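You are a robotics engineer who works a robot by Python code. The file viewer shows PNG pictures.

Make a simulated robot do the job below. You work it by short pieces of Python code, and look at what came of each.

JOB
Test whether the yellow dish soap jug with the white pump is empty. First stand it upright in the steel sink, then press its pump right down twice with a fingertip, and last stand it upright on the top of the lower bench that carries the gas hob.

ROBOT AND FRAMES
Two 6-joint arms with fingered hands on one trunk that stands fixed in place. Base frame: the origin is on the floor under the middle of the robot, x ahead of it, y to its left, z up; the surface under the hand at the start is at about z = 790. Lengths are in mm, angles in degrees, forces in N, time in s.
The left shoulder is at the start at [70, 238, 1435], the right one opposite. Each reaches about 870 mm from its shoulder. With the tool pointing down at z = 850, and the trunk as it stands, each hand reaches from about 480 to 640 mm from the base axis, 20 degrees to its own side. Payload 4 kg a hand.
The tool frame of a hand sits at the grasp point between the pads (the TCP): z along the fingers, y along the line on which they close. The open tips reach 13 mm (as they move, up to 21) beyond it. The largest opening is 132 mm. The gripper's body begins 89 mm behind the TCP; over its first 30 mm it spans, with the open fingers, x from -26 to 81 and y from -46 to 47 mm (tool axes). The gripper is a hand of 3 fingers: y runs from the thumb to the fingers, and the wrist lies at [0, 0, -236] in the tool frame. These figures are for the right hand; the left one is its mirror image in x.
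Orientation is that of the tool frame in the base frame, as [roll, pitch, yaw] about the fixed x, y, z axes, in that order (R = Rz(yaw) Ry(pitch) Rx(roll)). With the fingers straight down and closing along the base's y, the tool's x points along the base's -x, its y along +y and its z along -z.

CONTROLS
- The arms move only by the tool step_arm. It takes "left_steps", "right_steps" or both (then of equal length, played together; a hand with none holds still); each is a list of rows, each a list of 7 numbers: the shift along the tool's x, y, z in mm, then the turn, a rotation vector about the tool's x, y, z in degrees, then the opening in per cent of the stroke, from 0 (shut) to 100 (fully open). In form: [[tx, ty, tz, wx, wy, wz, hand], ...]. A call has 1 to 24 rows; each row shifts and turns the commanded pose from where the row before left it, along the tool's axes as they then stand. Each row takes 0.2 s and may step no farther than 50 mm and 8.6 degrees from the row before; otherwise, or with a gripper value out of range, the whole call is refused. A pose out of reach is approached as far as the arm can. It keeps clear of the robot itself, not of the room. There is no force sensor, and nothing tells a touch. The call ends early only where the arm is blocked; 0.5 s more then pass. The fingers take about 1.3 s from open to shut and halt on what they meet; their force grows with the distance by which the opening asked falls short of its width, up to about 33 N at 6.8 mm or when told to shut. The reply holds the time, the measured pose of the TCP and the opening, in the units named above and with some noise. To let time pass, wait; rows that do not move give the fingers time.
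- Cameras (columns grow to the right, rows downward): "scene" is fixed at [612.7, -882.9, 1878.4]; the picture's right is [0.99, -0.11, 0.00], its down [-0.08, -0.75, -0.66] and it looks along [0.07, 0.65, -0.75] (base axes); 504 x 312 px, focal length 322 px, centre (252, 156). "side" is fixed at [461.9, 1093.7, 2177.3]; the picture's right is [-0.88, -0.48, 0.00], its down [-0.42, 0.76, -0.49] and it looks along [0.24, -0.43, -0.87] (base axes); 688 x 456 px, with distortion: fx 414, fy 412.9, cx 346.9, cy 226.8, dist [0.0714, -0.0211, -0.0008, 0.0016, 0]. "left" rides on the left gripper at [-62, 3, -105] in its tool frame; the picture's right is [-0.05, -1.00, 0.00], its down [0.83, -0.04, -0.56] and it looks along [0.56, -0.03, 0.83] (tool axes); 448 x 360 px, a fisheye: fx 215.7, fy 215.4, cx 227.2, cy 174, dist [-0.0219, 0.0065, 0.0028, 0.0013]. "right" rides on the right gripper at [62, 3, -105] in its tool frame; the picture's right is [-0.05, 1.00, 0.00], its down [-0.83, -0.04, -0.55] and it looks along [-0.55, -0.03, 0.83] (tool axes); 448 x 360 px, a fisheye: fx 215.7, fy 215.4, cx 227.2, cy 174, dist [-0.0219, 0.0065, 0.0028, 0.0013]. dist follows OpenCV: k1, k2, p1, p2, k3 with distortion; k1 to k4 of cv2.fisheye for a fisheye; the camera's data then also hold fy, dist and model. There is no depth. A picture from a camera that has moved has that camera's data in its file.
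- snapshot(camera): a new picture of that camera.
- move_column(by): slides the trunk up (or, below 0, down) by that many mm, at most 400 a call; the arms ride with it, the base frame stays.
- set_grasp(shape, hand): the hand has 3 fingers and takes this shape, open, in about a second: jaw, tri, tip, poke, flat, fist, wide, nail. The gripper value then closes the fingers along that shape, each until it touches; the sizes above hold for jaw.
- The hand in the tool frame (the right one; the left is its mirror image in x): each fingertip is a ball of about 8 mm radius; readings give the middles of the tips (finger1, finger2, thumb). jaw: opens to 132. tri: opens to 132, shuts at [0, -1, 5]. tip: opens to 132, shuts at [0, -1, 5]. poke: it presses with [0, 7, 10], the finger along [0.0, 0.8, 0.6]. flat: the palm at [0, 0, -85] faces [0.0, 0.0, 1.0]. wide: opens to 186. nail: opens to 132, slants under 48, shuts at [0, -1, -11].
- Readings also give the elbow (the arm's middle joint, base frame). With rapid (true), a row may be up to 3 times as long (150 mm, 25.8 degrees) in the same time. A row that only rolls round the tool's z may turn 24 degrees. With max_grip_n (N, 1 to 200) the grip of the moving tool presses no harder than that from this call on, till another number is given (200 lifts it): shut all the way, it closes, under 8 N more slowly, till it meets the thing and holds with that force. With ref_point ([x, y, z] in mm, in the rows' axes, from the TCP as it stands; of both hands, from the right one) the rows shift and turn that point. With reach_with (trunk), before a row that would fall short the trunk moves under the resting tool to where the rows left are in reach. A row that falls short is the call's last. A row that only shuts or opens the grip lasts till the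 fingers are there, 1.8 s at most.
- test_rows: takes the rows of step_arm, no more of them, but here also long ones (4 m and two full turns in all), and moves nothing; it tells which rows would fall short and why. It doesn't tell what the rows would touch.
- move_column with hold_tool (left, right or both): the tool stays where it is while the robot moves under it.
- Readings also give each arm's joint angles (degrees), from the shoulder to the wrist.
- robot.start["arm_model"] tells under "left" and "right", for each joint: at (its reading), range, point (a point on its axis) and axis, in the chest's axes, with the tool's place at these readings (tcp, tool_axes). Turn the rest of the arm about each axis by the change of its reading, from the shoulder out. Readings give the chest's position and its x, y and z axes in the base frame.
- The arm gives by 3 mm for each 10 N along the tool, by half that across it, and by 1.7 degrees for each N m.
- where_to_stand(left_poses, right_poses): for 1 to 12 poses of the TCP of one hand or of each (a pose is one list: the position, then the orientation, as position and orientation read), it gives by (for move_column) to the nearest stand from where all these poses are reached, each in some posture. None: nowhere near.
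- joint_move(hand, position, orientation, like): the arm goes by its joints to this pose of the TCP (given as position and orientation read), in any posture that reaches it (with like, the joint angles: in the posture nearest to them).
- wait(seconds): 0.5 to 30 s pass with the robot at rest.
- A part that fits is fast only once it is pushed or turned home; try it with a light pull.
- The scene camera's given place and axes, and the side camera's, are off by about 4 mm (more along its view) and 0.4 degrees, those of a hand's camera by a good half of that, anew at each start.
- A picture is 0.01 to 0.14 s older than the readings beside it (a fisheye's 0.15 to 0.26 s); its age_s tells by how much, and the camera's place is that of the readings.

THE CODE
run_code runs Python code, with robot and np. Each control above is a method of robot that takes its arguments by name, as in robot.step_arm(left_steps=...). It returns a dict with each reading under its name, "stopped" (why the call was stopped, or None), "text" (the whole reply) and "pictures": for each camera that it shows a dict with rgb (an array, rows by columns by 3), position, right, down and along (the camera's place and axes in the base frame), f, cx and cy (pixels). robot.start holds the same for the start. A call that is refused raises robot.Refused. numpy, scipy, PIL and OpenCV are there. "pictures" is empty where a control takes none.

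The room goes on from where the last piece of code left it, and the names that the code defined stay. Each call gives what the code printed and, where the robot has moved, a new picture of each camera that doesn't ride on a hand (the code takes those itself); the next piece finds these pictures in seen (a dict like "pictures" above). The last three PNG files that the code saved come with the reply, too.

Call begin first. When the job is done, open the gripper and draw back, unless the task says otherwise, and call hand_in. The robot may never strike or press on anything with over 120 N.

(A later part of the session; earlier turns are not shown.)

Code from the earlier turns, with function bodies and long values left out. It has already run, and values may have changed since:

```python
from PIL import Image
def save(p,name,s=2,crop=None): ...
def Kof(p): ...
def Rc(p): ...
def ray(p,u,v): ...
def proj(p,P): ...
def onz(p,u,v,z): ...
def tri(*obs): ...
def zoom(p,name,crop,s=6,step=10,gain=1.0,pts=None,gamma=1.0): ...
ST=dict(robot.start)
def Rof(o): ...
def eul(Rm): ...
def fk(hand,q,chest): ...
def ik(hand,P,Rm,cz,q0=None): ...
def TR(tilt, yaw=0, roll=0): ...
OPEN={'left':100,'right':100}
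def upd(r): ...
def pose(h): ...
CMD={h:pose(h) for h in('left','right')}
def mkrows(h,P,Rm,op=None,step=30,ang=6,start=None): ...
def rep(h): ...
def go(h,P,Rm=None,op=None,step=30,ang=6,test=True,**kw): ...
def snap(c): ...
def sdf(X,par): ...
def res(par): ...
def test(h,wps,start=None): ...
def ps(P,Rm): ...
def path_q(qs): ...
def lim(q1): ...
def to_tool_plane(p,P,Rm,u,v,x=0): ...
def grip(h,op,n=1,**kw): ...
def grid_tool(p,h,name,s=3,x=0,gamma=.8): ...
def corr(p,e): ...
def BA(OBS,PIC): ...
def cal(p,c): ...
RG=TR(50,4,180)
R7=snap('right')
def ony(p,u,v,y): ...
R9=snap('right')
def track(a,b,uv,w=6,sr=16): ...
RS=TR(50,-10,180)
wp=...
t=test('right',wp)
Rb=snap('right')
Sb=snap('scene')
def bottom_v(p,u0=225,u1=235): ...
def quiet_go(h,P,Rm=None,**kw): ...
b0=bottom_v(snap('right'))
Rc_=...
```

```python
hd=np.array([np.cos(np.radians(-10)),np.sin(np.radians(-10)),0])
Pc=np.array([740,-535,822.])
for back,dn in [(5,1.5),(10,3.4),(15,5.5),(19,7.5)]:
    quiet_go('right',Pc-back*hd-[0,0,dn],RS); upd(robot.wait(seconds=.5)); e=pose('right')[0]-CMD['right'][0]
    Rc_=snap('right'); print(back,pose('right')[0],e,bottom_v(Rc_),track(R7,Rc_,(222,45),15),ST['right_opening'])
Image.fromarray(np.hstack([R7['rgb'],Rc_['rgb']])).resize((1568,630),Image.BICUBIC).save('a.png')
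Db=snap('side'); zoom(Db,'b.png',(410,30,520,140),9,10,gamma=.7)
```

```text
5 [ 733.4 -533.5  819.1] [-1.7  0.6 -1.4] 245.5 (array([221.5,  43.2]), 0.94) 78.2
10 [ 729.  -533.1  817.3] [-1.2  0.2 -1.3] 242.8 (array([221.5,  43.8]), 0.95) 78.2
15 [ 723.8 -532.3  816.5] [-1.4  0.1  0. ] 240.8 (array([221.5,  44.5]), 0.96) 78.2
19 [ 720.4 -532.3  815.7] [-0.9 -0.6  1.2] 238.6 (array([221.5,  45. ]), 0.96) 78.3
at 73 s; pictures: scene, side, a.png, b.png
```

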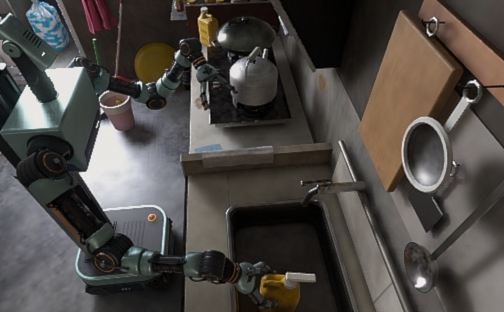

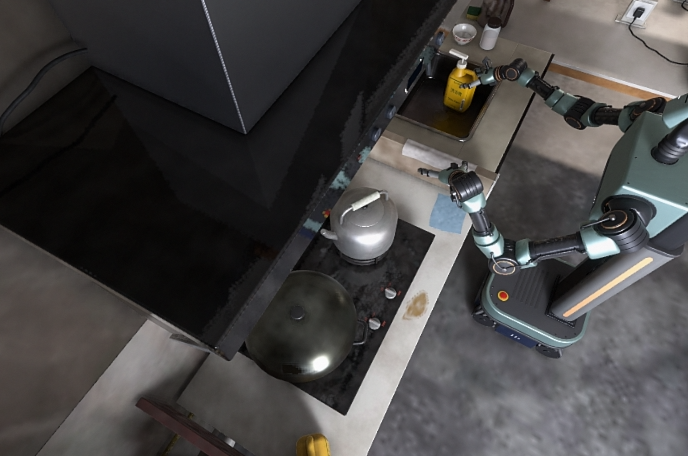

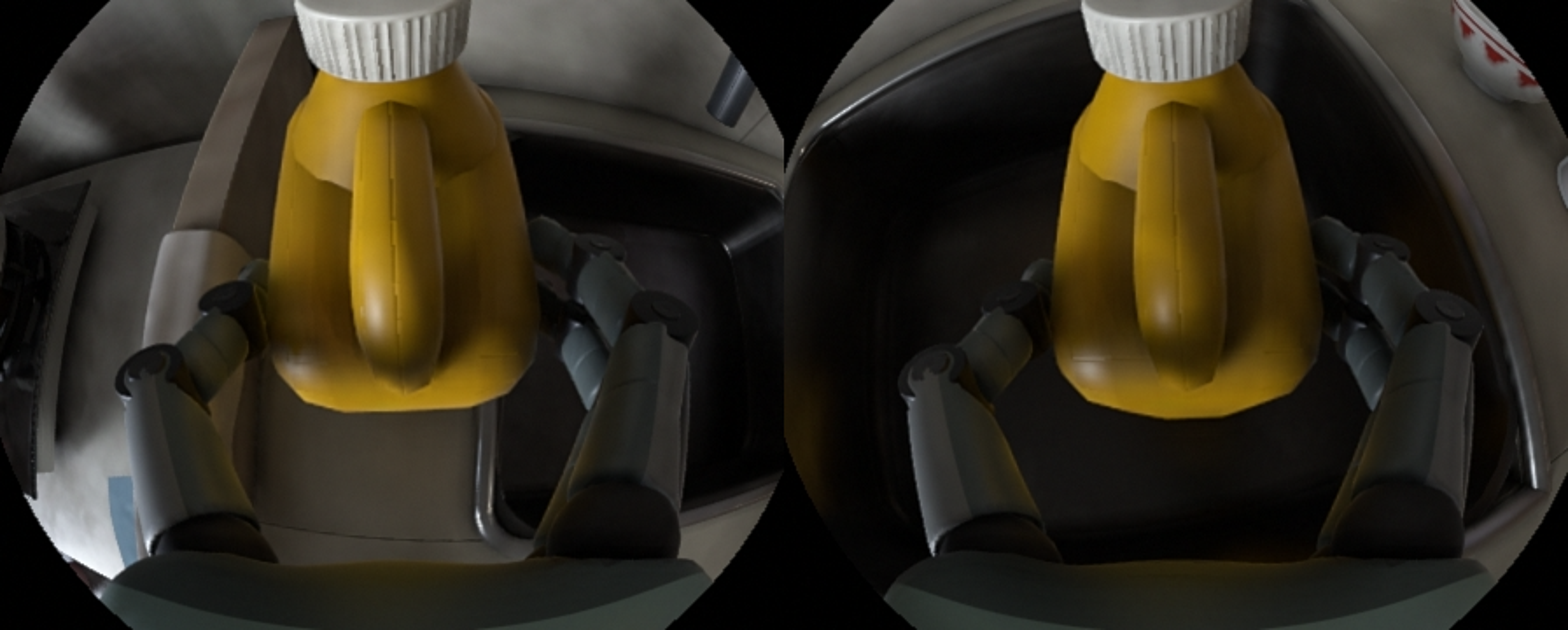

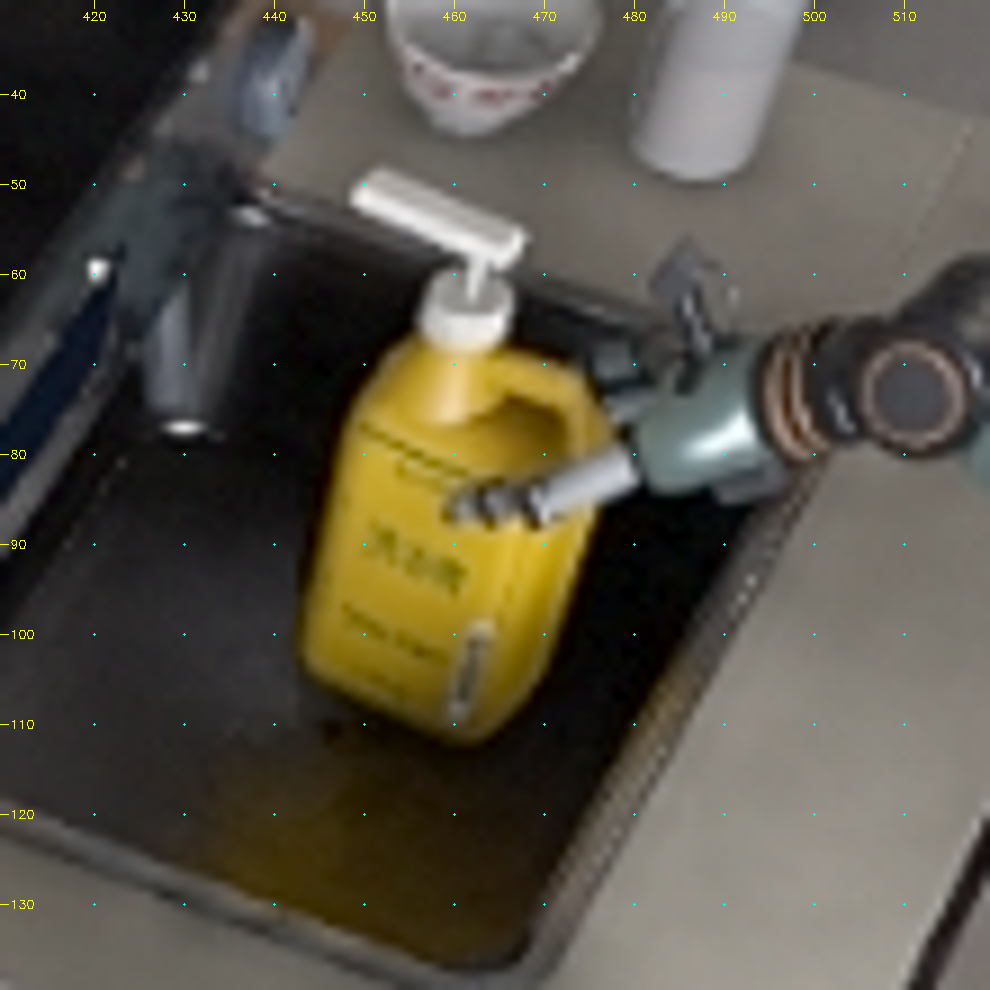

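```python
for back,dn in [(23,8.5),(26,9)]:
    quiet_go('right',Pc-back*hd-[0,0,dn],RS); upd(robot.wait(seconds=.5)); e=pose('right')[0]-CMD['right'][0]
    Rc_=snap('right'); print(back,pose('right')[0],e,bottom_v(Rc_),track(R7,Rc_,(222,45),15),ST['right_opening'])
grip('right',68); upd(robot.wait(seconds=.5)); rep('right')
Rd=snap('right'); print(bottom_v(Rd),track(R7,Rd,(222,45),15))
grip('right',100); rep('right'); P_REL=pose('right')[0]
Re=snap('right')
Image.fromarray(np.hstack([Rc_['rgb'],Re['rgb']])).resize((1568,630),Image.BICUBIC).save('a.png')
```

```text
23 [ 716.8 -530.9  813.3] [-0.5  0.1 -0.2] 236.9 (array([221.2,  45.8]), 0.97) 77.9
26 [ 713.1 -529.4  812. ] [-1.3  1.1 -1. ] 236.2 (array([221.5,  46. ]), 0.96) 77.8
right opening 90.6 [[11.6, 52.6, 4.6], [-11.4, 53.1, 5.2], [-0.2, -53.2, 3.8]]
right t 77.2 pos [ 714.  -530.4  812.3] ori [-179.7, -50.0, -10.1] open 90.6 err [-0.4  0.1 -0.7] [ 0.2 -0.   0.1] q [29.8, 33.8, 0.0, 67.6, 32.0, -50.6, 86.8] chest 1148.1
235.2 (array([222.2,  44.2]), 0.96)
right opening 131.7 [[11.7, 73.8, 6.4], [-12.4, 73.8, 5.9], [-0.5, -74.7, 4.1]]
right t 78.2 pos [ 714.  -530.6  812.3] ori [-179.8, -50.0, -10.0] open 131.7 err [-0.4 -0.1 -0.7] [ 0.1 -0.   0.2] q [29.8, 33.8, 0.0, 67.6, 32.0, -50.6, 86.8] chest 1148.1
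at 78 s; pictures: scene, side, a.png
```

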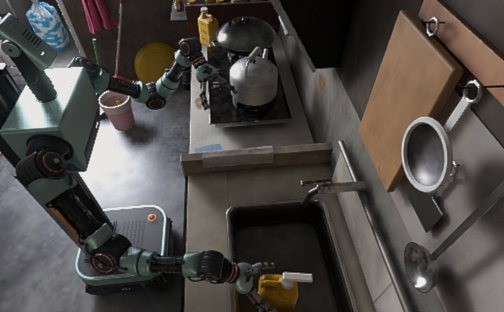

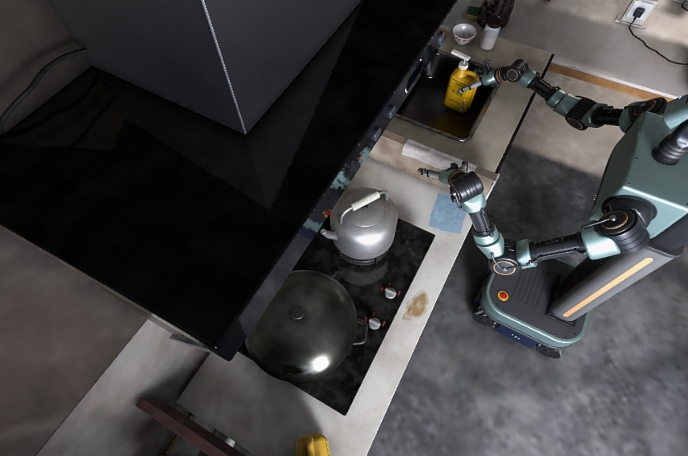

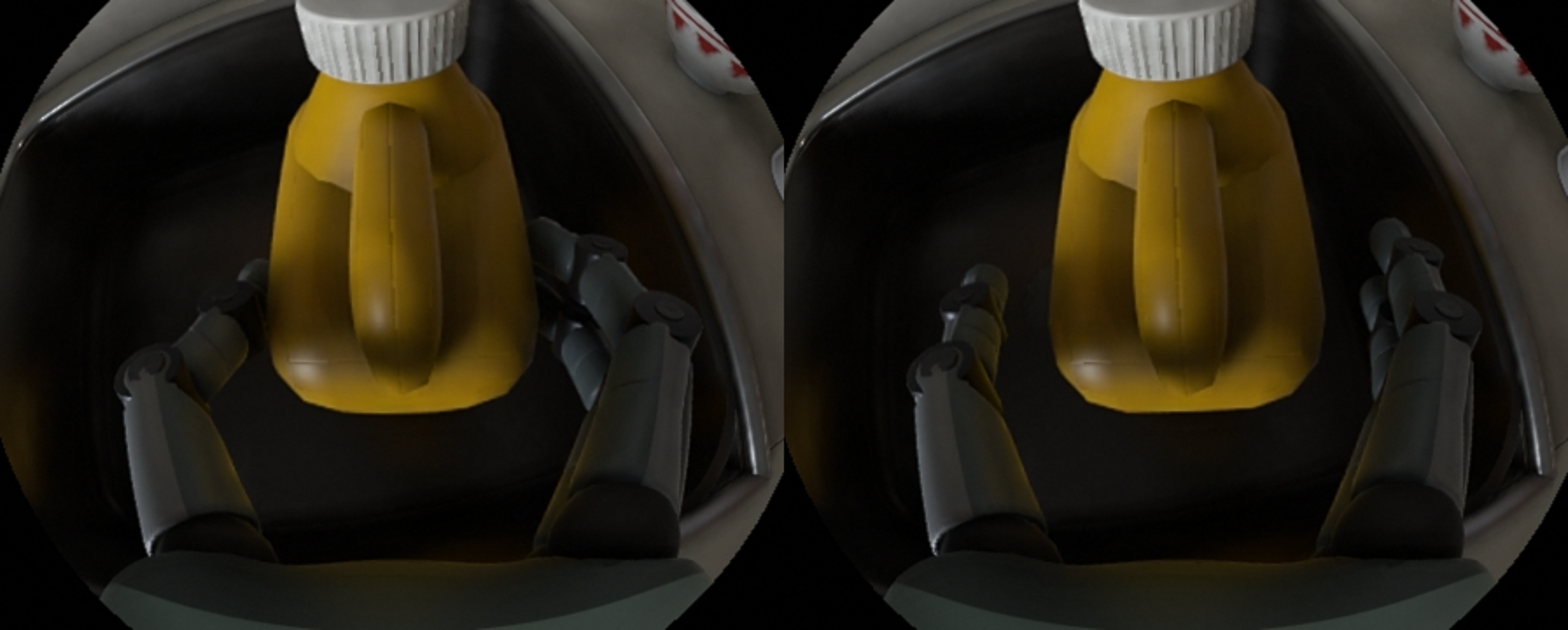

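```python
P1=CMD['right'][0]-70*RS[:,2]+[0,0,25]
wp=[(P1,RS),((655,-520,960),RS),((660,-520,1030),RS)]
t=test('right',wp)
go('right',*wp[0],step=15); go('right',*wp[1],step=20); upd(robot.wait(seconds=.5)); R10=snap('right')
go('right',*wp[2],step=20); upd(robot.wait(seconds=.5)); R11=snap('right'); S11=snap('scene'); D11=snap('side')
r=upd(robot.set_grasp(shape='poke',hand='right')); print(r['text'])
upd(robot.wait(seconds=.5)); R12=snap('right')
zoom(R10,'a.png',(130,0,330,240),4.5,10,gamma=.7,pts=[[759.5,-539.8,886.8]]); zoom(R11,'b.png',(130,0,330,240),4.5,10,gamma=.7,pts=[[759.5,-539.8,886.8]]); grid_tool(R12,'right','c.png',2.5)
```

```text
3 rows: every row is in reach
right fingertips at the last pose, as now bent (base frame): [[659.0, -595.0, 1034.0], [643.0, -592.0, 1016.0], [675.0, -446.0, 1026.0]]
right t 79.9 pos [ 660.8 -521.   881.4] ori [-179.8, -50.0, -10.0] open 131.8 err [-0.8  0.2 -1.6] [ 0.1 -0.   0.2] q [20.3, 45.2, 0.0, 89.3, 36.8, -60.3, 100.2] chest 1149.1
right t 81.1 pos [ 654.5 -520.5  959.2] ori [-179.7, -50.0, -10.1] open 131.8 err [-0.5 -0.5 -0.8] [ 0.2 -0.   0.1] q [26.0, 50.1, 0.0, 94.4, 40.7, -69.9, 103.0] chest 1149.1
right t 82.9 pos [ 660.3 -520.8 1028.7] ori [-179.9, -49.9, -10.1] open 131.8 err [ 0.3 -0.8 -1.3] [ 0.1  0.1 -0. ] q [37.1, 49.0, 0.0, 93.3, 40.9, -80.0, 100.3] chest 1149.1
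clock: 85.0
left_position: [598.1, 169.7, 1032.1]
left_orientation: [179.8, -50.1, -55.1]
left_opening: 131.9
left_shape: jaw
left_fingertips: [[-12.3, 73.8, 5.5], [12.2, 73.4, 5.7], [-0.4, -75.1, 3.3]]
left_joint angles: [41.2, 18.1, 0.0, 105.9, 59.7, -103.6, -114.7]
left_elbow: [293.2, 336.5, 939.0]
right_position: [660.4, -520.9, 1028.5]
right_orientation: [-179.8, -50.0, -10.0]
right_opening: 0.3
right_shape: poke
right_fingertips: [[12.3, 13.7, -17.3], [-12.3, 15.2, -17.6], [0.4, 26.6, -12.4]]
right_joint angles: [37.0, 49.0, 0.0, 93.3, 40.8, -79.9, 100.4]
right_elbow: [222.9, -478.9, 999.9]
trunk travel left (down, up): [-592.0, 348.0]
chest position: [3.3, -1.2, 1149.1]
chest axes: [[1.0, 0.0, -0.0029], [0.0, 1.0, 0.0007], [0.0029, -0.0007, 1.0]]
at 85 s; pictures: scene, side, a.png, b.png, c.png
```

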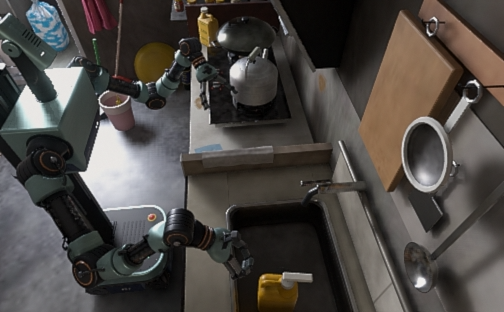

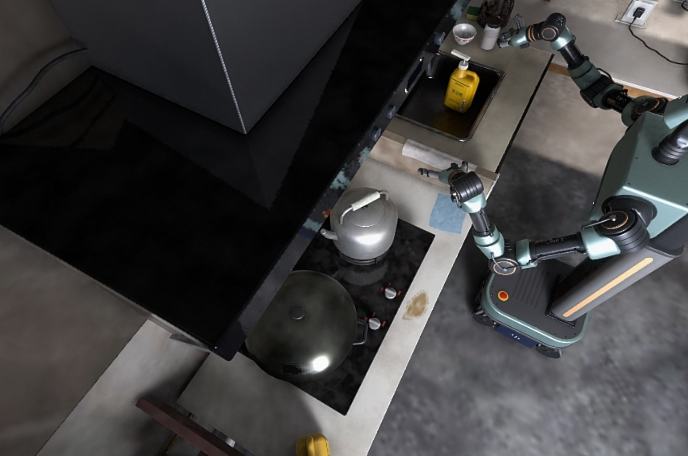

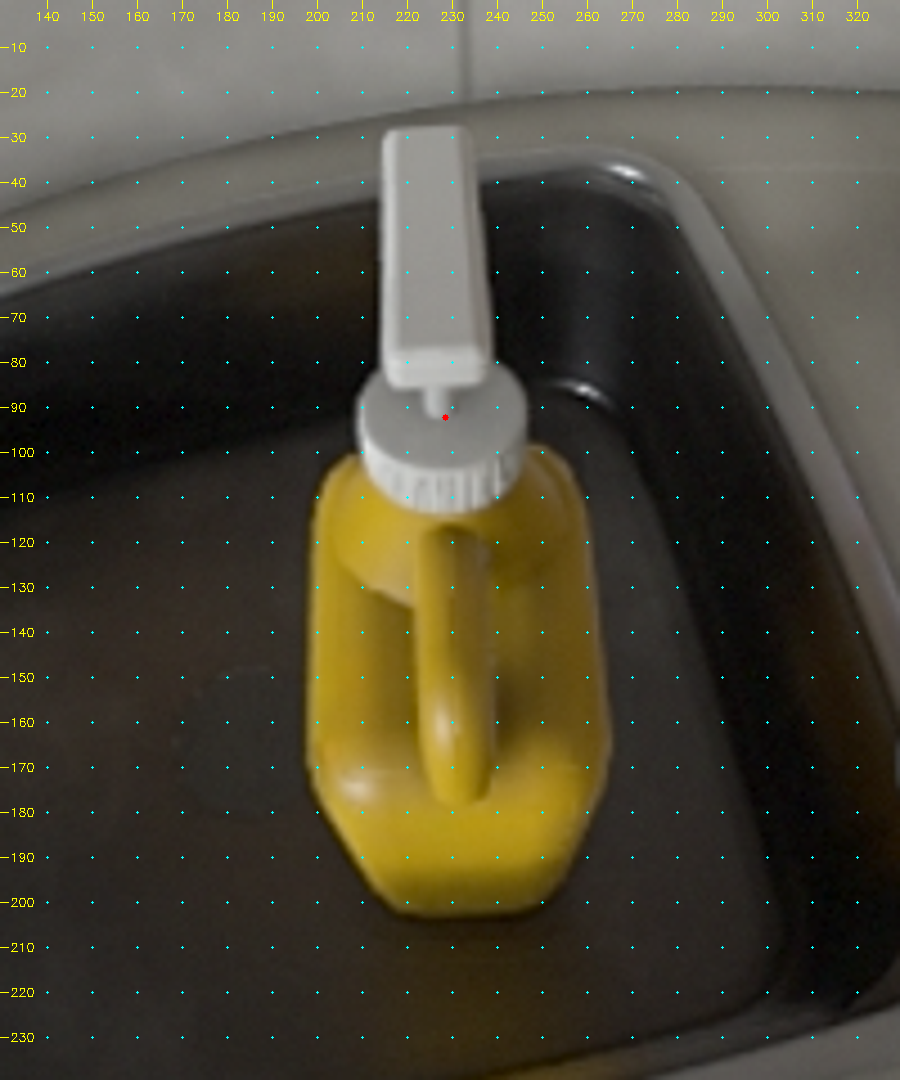

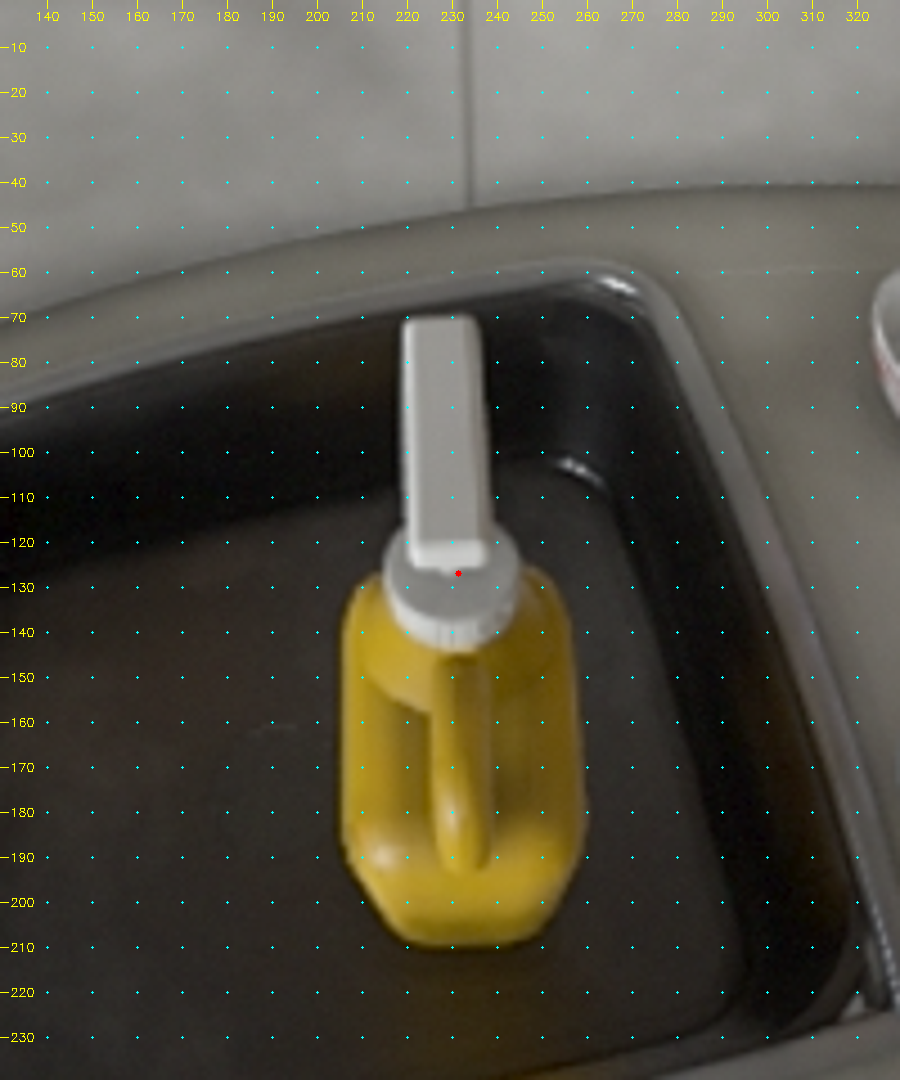

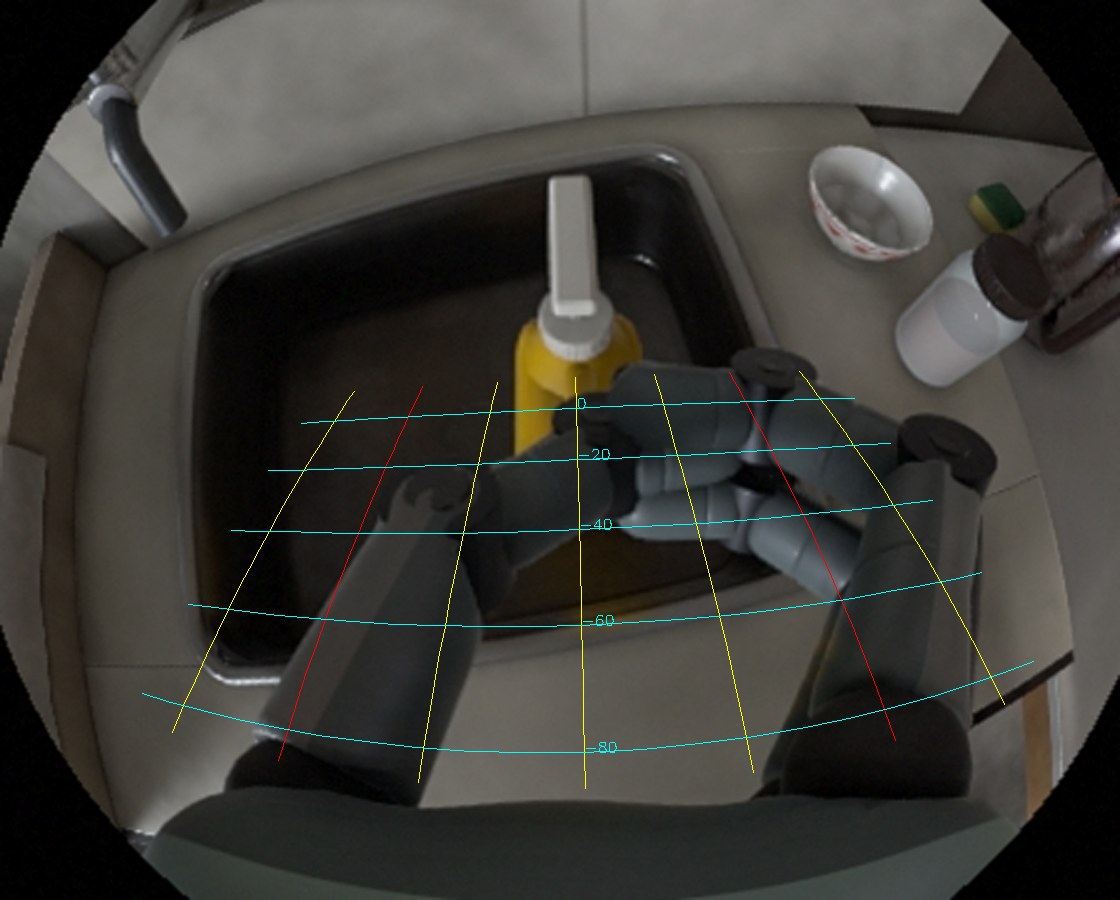

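```python
upd(robot.wait(seconds=1)); print(ST['right_fingertips'],ST['right_opening'])
grip('right',100,3); Ra=snap('right')
grip('right',0); upd(robot.wait(seconds=1)); print(ST['right_fingertips'],ST['right_opening'])
Rb=snap('right'); grid_tool(Ra,'right','a.png',2); grid_tool(Rb,'right','b.png',2)
```

```text
[[12.5, 15.6, -19.1], [-12.1, 15.6, -20.0], [-0.5, 26.6, -17.0]] 0.3
right opening 0.3 [[12.5, 15.6, -19.1], [-12.1, 15.6, -20.0], [-0.5, 26.6, -17.0]]
right opening 0.3 [[12.5, 15.6, -19.1], [-12.1, 15.6, -20.0], [-0.5, 26.6, -17.0]]
[[12.5, 15.6, -19.1], [-12.1, 15.6, -20.0], [-0.5, 26.6, -17.0]] 0.3
at 89 s; pictures: scene, side, a.png, b.png
```

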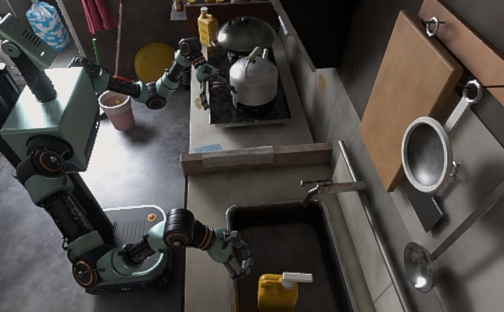

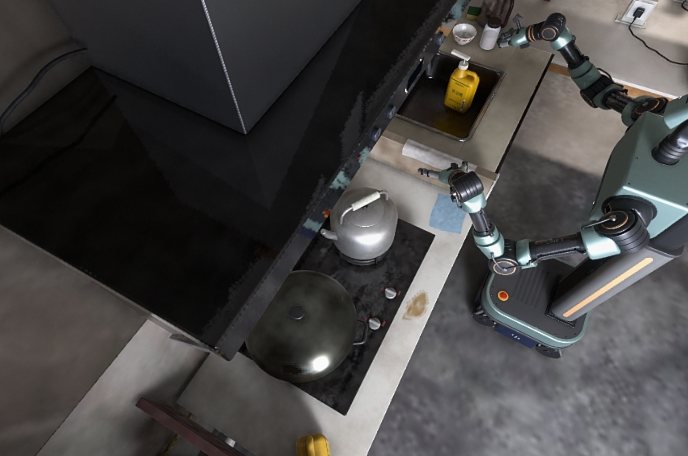

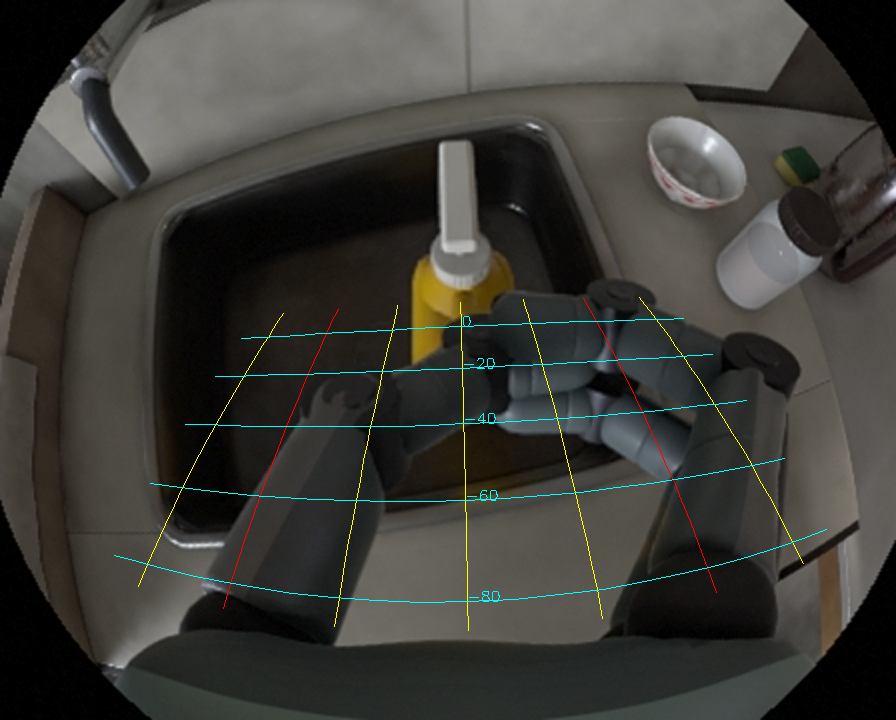

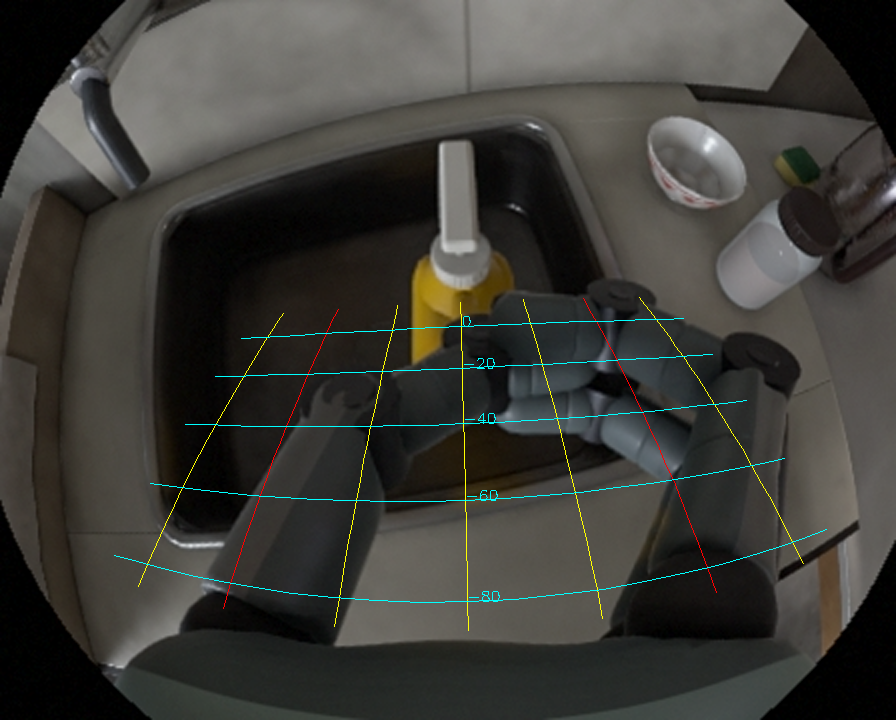

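```python
def shape(s,h='right'):
    r=upd(robot.set_grasp(shape=s,hand=h)); upd(robot.wait(seconds=1)); OPEN[h]=100; print(s,ST[h+'_fingertips'],ST[h+'_opening'])
shape('jaw'); shape('flat'); Ra=snap('right'); shape('poke'); Rb=snap('right')
grid_tool(Ra,'right','a.png',2); grid_tool(Rb,'right','b.png',2)
```

```text
jaw [[11.2, 74.2, 5.0], [-12.0, 74.2, 4.7], [0.8, -75.3, 4.0]] 131.3
flat [[11.4, 24.2, 15.7], [-11.0, 25.1, 15.7], [0.3, 22.6, 1.0]] 0.0
poke [[11.8, 17.0, -19.9], [-12.1, 15.2, -20.1], [-0.6, 27.7, -16.3]] 0.0
at 94 s; pictures: scene, side, a.png, b.png
```

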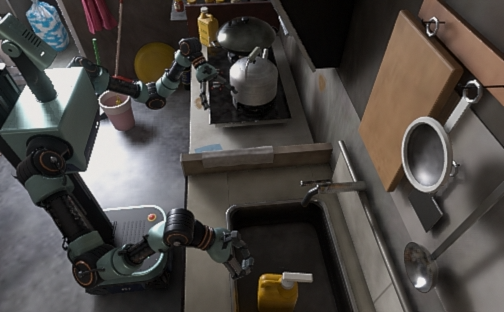

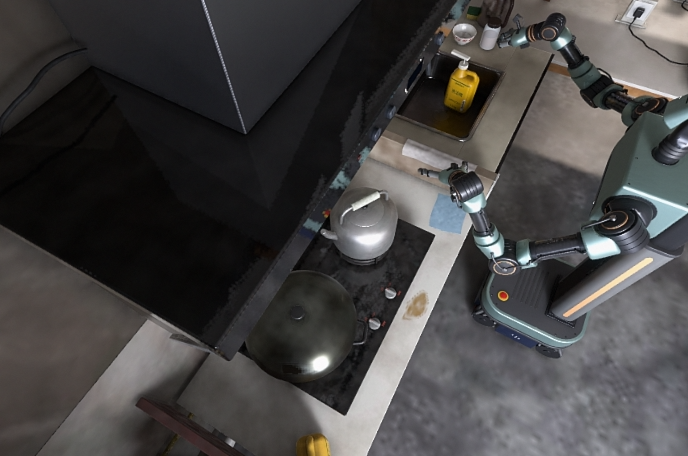

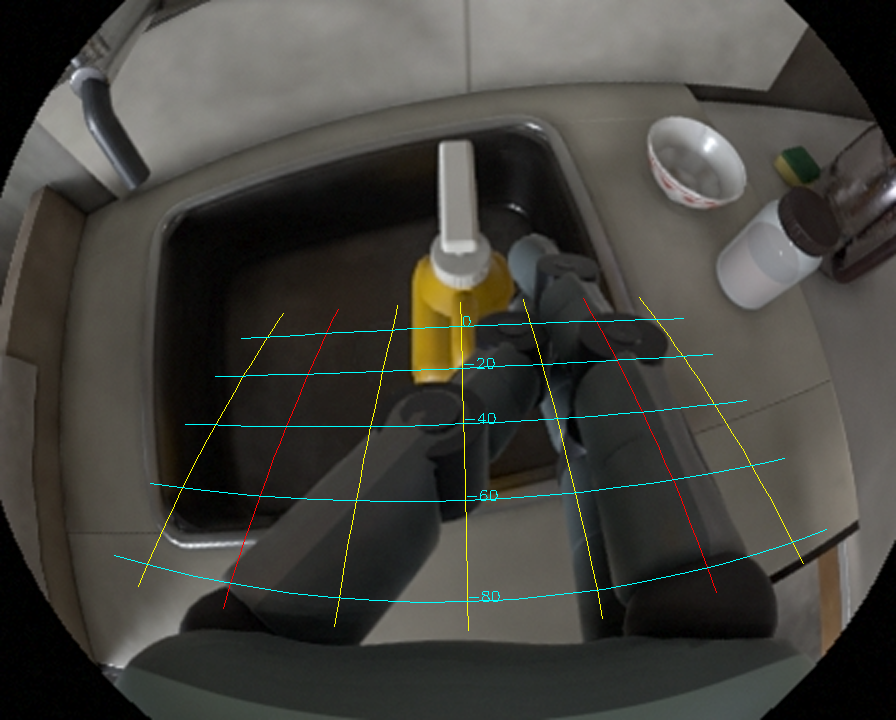

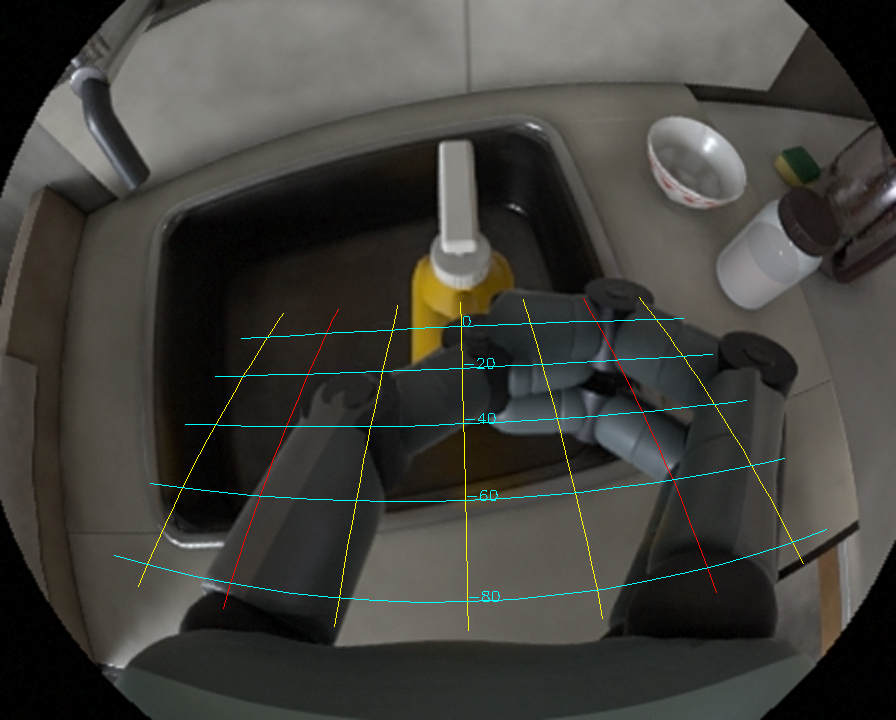

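```python
shape('flat')
zoom(S11,'a.png',(250,255,330,312),12,10,gamma=.8); zoom(D11,'b.png',(435,40,490,120),12,10,gamma=.8)
print('rear',tri((cal(R10,'R'),226,77),(cal(R11,'R'),228.8,120)),'tip',tri((cal(R10,'R'),224.3,28),(cal(R11,'R'),227.3,70)))
print('on z',[onz(cal(p,'R'),u,v,925.6) for p,u,v in [(R10,226,77),(R10,224.3,28),(R11,228.8,120),(R11,227.3,70),(R10,214.5,70),(R10,238,70)]], onz(cal(R10,'R'),226.5,91,887))
```

```text
flat [[12.0, 12.2, 14.2], [-11.9, 12.9, 15.2], [0.6, 20.7, 2.7]] 126.0
rear (array([ 747.9, -535.4,  921.9]), array([0.6, 0.6])) tip (array([ 832.5, -550.8,  918.8]), array([0.4, 0.4]))
on z [array([ 744.5, -535.5,  925.6]), array([ 822.7, -549.6,  925.6]), array([ 745.9, -534.4,  925.6]), array([ 826. , -549.4,  925.6]), array([ 756. , -527.1,  925.6]), array([ 750.8, -547.9,  925.6])] [ 758.6 -537.1  887. ]
at 96 s; pictures: scene, side, a.png, b.png
```

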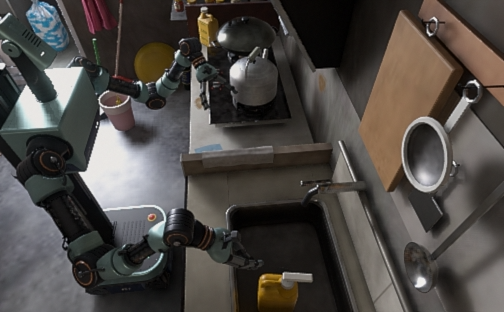

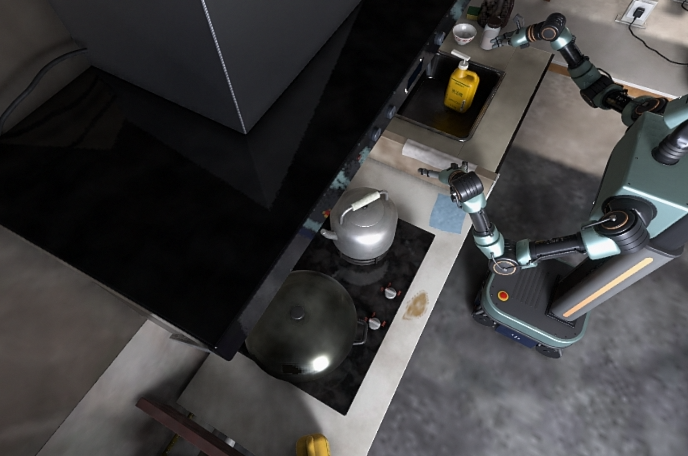

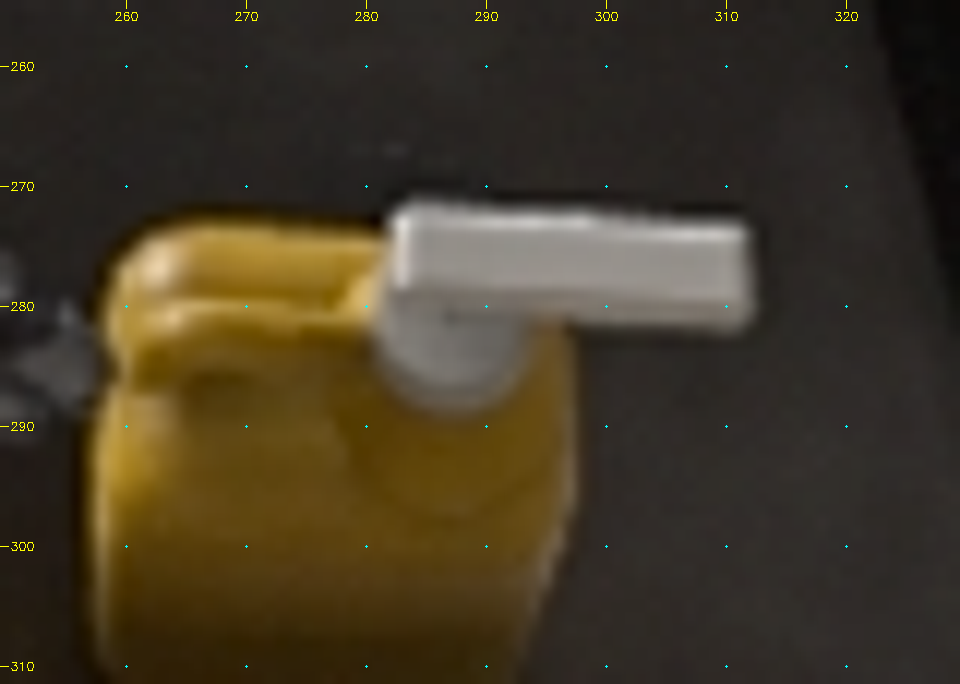

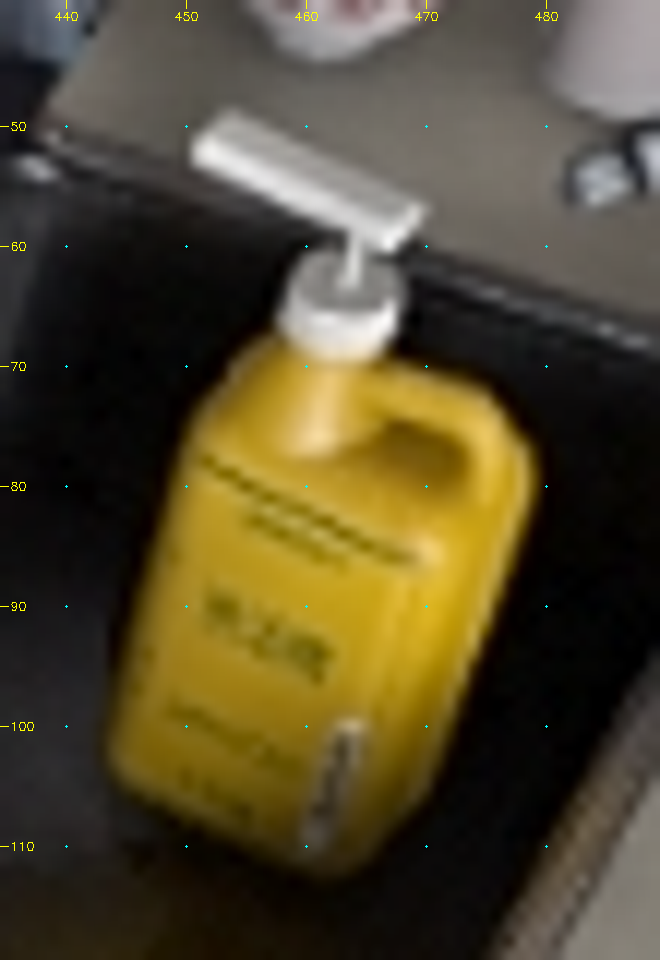

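```python
shape('jaw'); grip('right',0); upd(robot.wait(seconds=.7)); print(ST['right_fingertips'])
RP=TR(58,-10,180)
tips=np.array(ST['right_fingertips']); print((RP@tips.T).T)
T2=tips[1]; XY=np.array([763,-538.])
def tcp_for(z,xy=None): return np.r_[XY if xy is None else xy,z]-RP@T2
def tip2(): 
    P,Rm=pose('right'); return P+Rm@np.array(ST['right_fingertips'][1])
t=test('right',[(tcp_for(1000),RP),(tcp_for(957),RP),(tcp_for(890),RP)])
if 'every row' in t:
    go('right',tcp_for(1000),RP,step=20,ang=4); go('right',tcp_for(950),RP,step=12); upd(robot.wait(seconds=.5))
    print('tip',tip2())
    R13=snap('right'); S13=snap('scene'); D13=snap('side')
    t2=tip2(); zoom(cal(R13,'R'),'a.png',(130,0,330,260),4,10,gamma=.7,pts=[t2,[t2[0],t2[1],924]])
    zoom(cal(S13,'S'),'b.png',(240,245,330,312),11,10,gamma=.8,pts=[t2,[t2[0],t2[1],924]]); zoom(cal(D13,'D'),'c.png',(435,30,500,100),13,10,gamma=.8,pts=[t2,[t2[0],t2[1],924]])
```

```text
jaw [[11.8, 73.2, 5.3], [-12.2, 73.8, 5.7], [-0.2, -75.5, 4.7]] 131.7
right opening 0.0 [[12.1, 3.8, 5.4], [-11.7, 5.2, 6.1], [1.1, -7.8, 4.2]]
[[11.9, -2.6, 1.9], [-12.1, -3.9, 2.1], [-0.6, 0.2, 0.6]]
[[  8.2   1.2   9.1]
 [ -3.9   4.6 -11.4]
 [  0.2  -0.2  -0.8]]
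3 rows: every row is in reach
right fingertips at the last pose, as now bent (base frame): [[775.0, -541.0, 909.0], [762.0, -538.0, 889.0], [766.0, -543.0, 900.0]]
right t 106.0 pos [ 765.7 -539.9 1010.2] ori [179.9, -57.9, -9.7] open 0.0 err [-1.2  2.7 -1.2] [-0.   0.1  0.2] q [50.2, 34.7, 0.0, 67.1, 29.7, -62.2, 85.1] chest 1149.9
right t 107.6 pos [ 766.5 -542.2  959.1] ori [179.8, -57.9, -9.7] open 0.0 err [-0.4  0.4 -2.3] [-0.1  0.1  0.1] q [45.3, 34.3, 0.0, 65.7, 30.6, -56.1, 84.7] chest 1149.9
tip [ 762.6 -537.5  948.1]
at 109 s; pictures: scene, side, a.png, b.png, c.png
```

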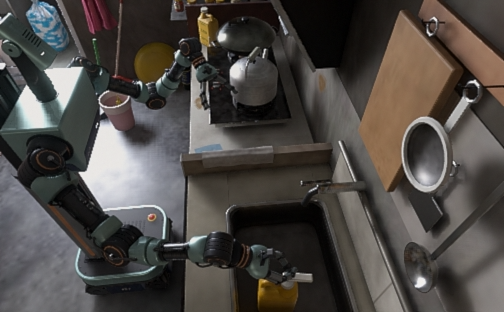

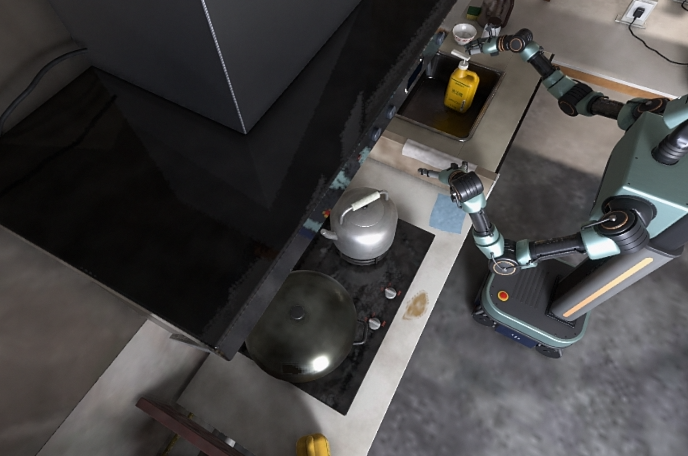

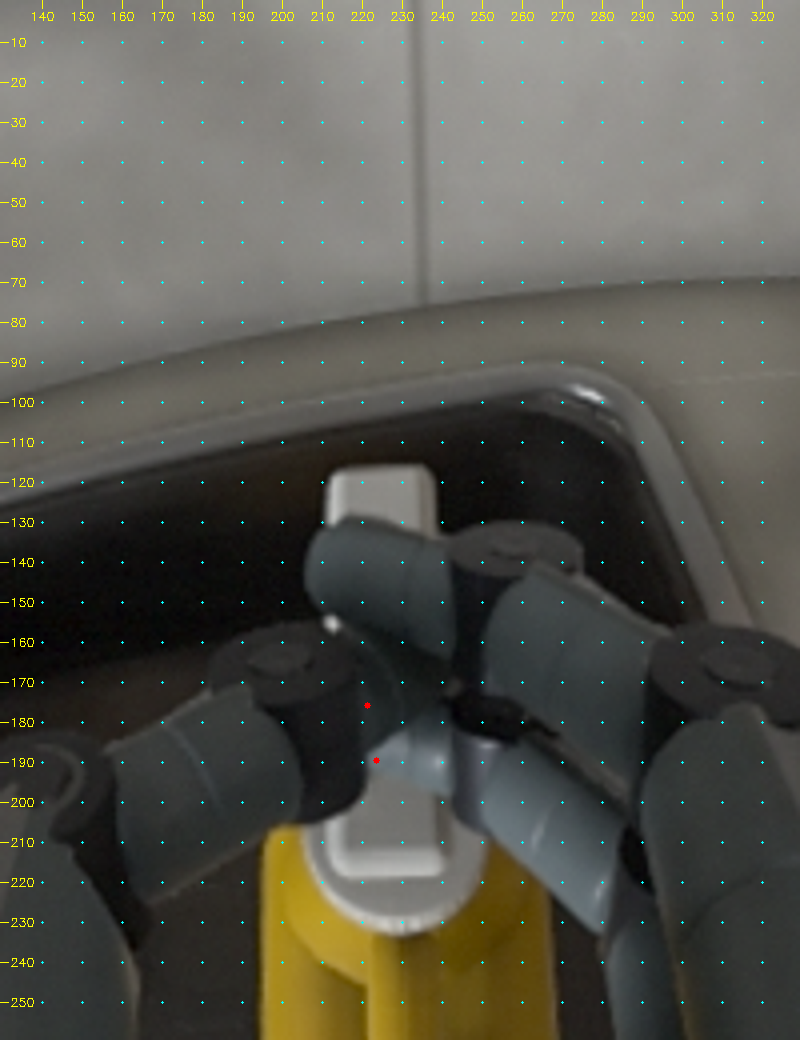

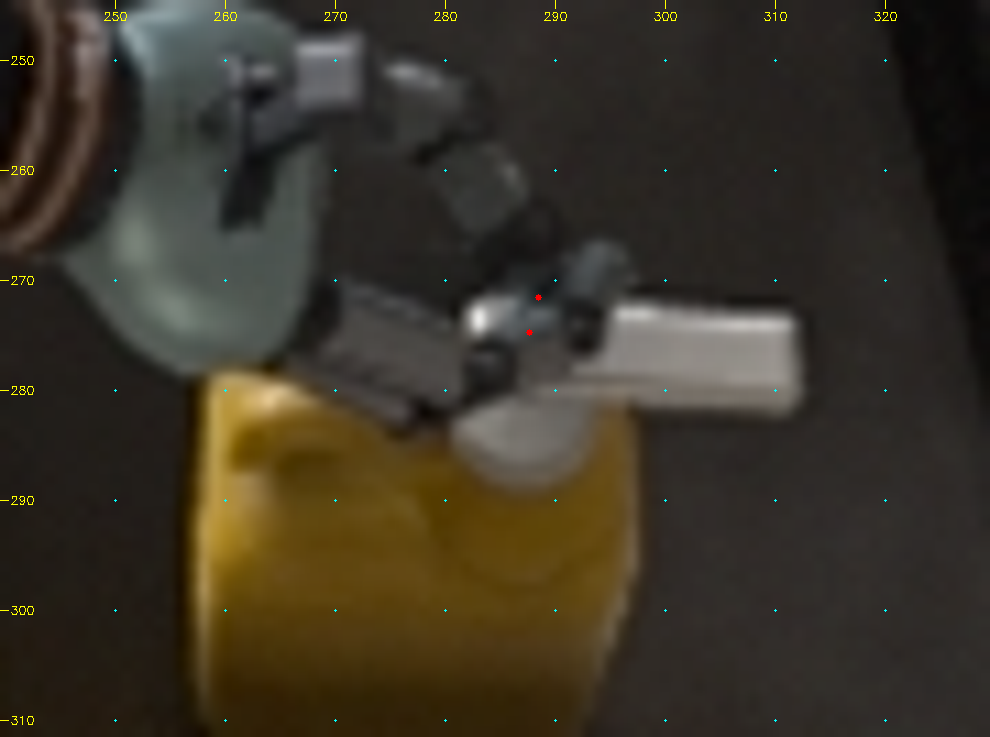

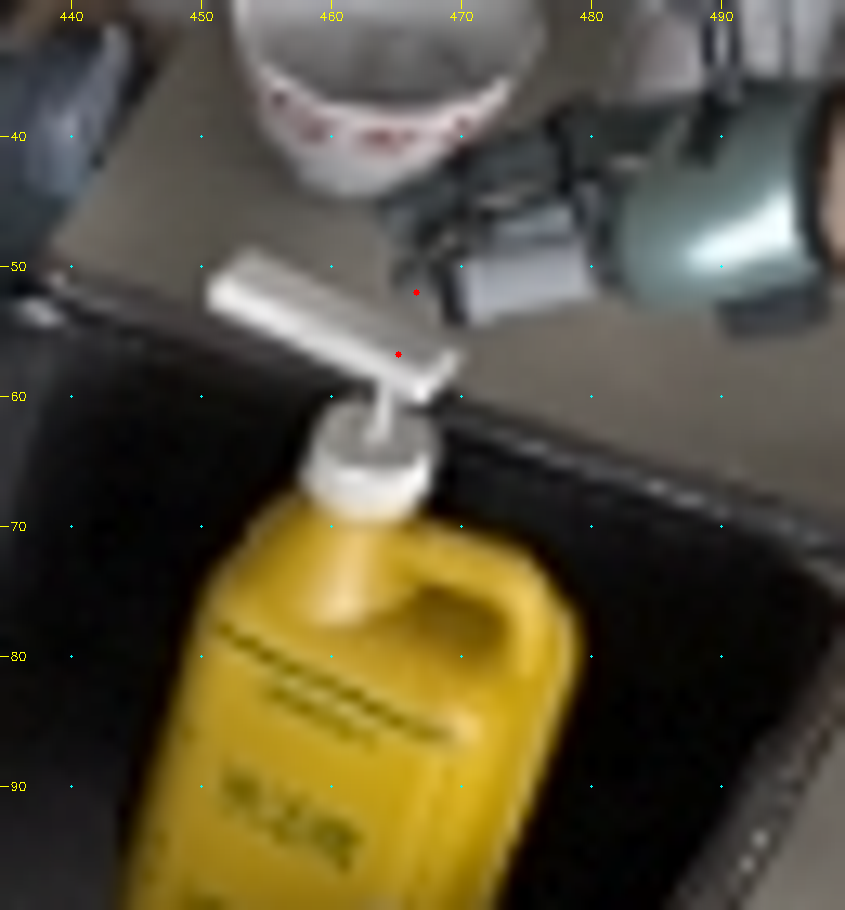

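```python
XY=np.array([763.,-540.])
quiet_go('right',tcp_for(940),RP,step=6); upd(robot.wait(seconds=.5))
def press(z0=937,zmin=885):
    log=[]; pics=[]
    for z in range(z0,zmin,-3):
        quiet_go('right',tcp_for(z),RP); upd(robot.wait(seconds=.5))
        P=pose('right')[0]; e=P-CMD['right'][0]; t=tip2(); log.append((z,t[2],e[2]))
        print(z,'tip',t,'err',e,'ori',ST['right_orientation'],'f2',ST['right_fingertips'][1])
        if e[2]>10: print('deflection limit'); break
        if len(log)>3 and log[-3][1]-log[-1][1]<1.5 and t[2]<922: print('stalled'); break
        if np.linalg.norm(t[:2]-XY)>9: print('slid'); break
    return log
log1=press()
R14=snap('right'); D14=snap('side'); S14=snap('scene')
zoom(R14,'a.png',(130,60,330,300),4,10,gamma=.7); zoom(D14,'b.png',(435,30,500,100),13,10,gamma=.8)
```

```text
937 tip [ 761.8 -539.7  935.5] err [-1.2  0.3 -1.5] ori [179.9, -58.0, -9.9] f2 [-12.1, -3.9, 2.1]
934 tip [ 763.7 -540.1  933. ] err [ 0.7 -0.1 -1. ] ori [179.9, -58.0, -9.9] f2 [-12.1, -3.9, 2.1]
931 tip [ 762.8 -540.   932. ] err [-0.2  0.   1. ] ori [179.8, -58.0, -9.8] f2 [-12.1, -3.9, 2.1]
928 tip [ 762.  -540.1  928. ] err [-1.  -0.1  0. ] ori [179.8, -58.1, -9.8] f2 [-12.1, -3.9, 2.1]
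925 tip [ 761.4 -540.1  926.1] err [-1.6 -0.1  1.1] ori [179.7, -58.1, -9.8] f2 [-12.1, -3.9, 2.1]
922 tip [ 762.4 -539.5  924. ] err [-0.7  0.5  2. ] ori [179.6, -58.2, -9.7] f2 [-12.1, -3.9, 2.1]
919 tip [ 762.2 -539.6  922.9] err [-0.9  0.4  3.9] ori [179.6, -58.3, -9.7] f2 [-12.1, -3.9, 2.1]
916 tip [ 762.1 -539.3  918.9] err [-1.   0.7  2.9] ori [179.7, -58.4, -9.7] f2 [-12.1, -3.9, 2.1]
913 tip [ 760.6 -539.9  918.1] err [-1.5 -0.6  4.8] ori [179.7, -58.4, -9.8] f2 [-12.4, -4.4, 1.0]
910 tip [ 762.2 -540.4  916.4] err [0.  0.  6.3] ori [179.7, -58.5, -9.8] f2 [-12.4, -3.3, 1.3]
907 tip [ 761.8 -540.6  916.6] err [-0.7 -0.5  8.8] ori [179.8, -58.7, -9.8] f2 [-11.7, -3.7, 1.1]
stalled
at 126 s; pictures: scene, side, a.png, b.png
```

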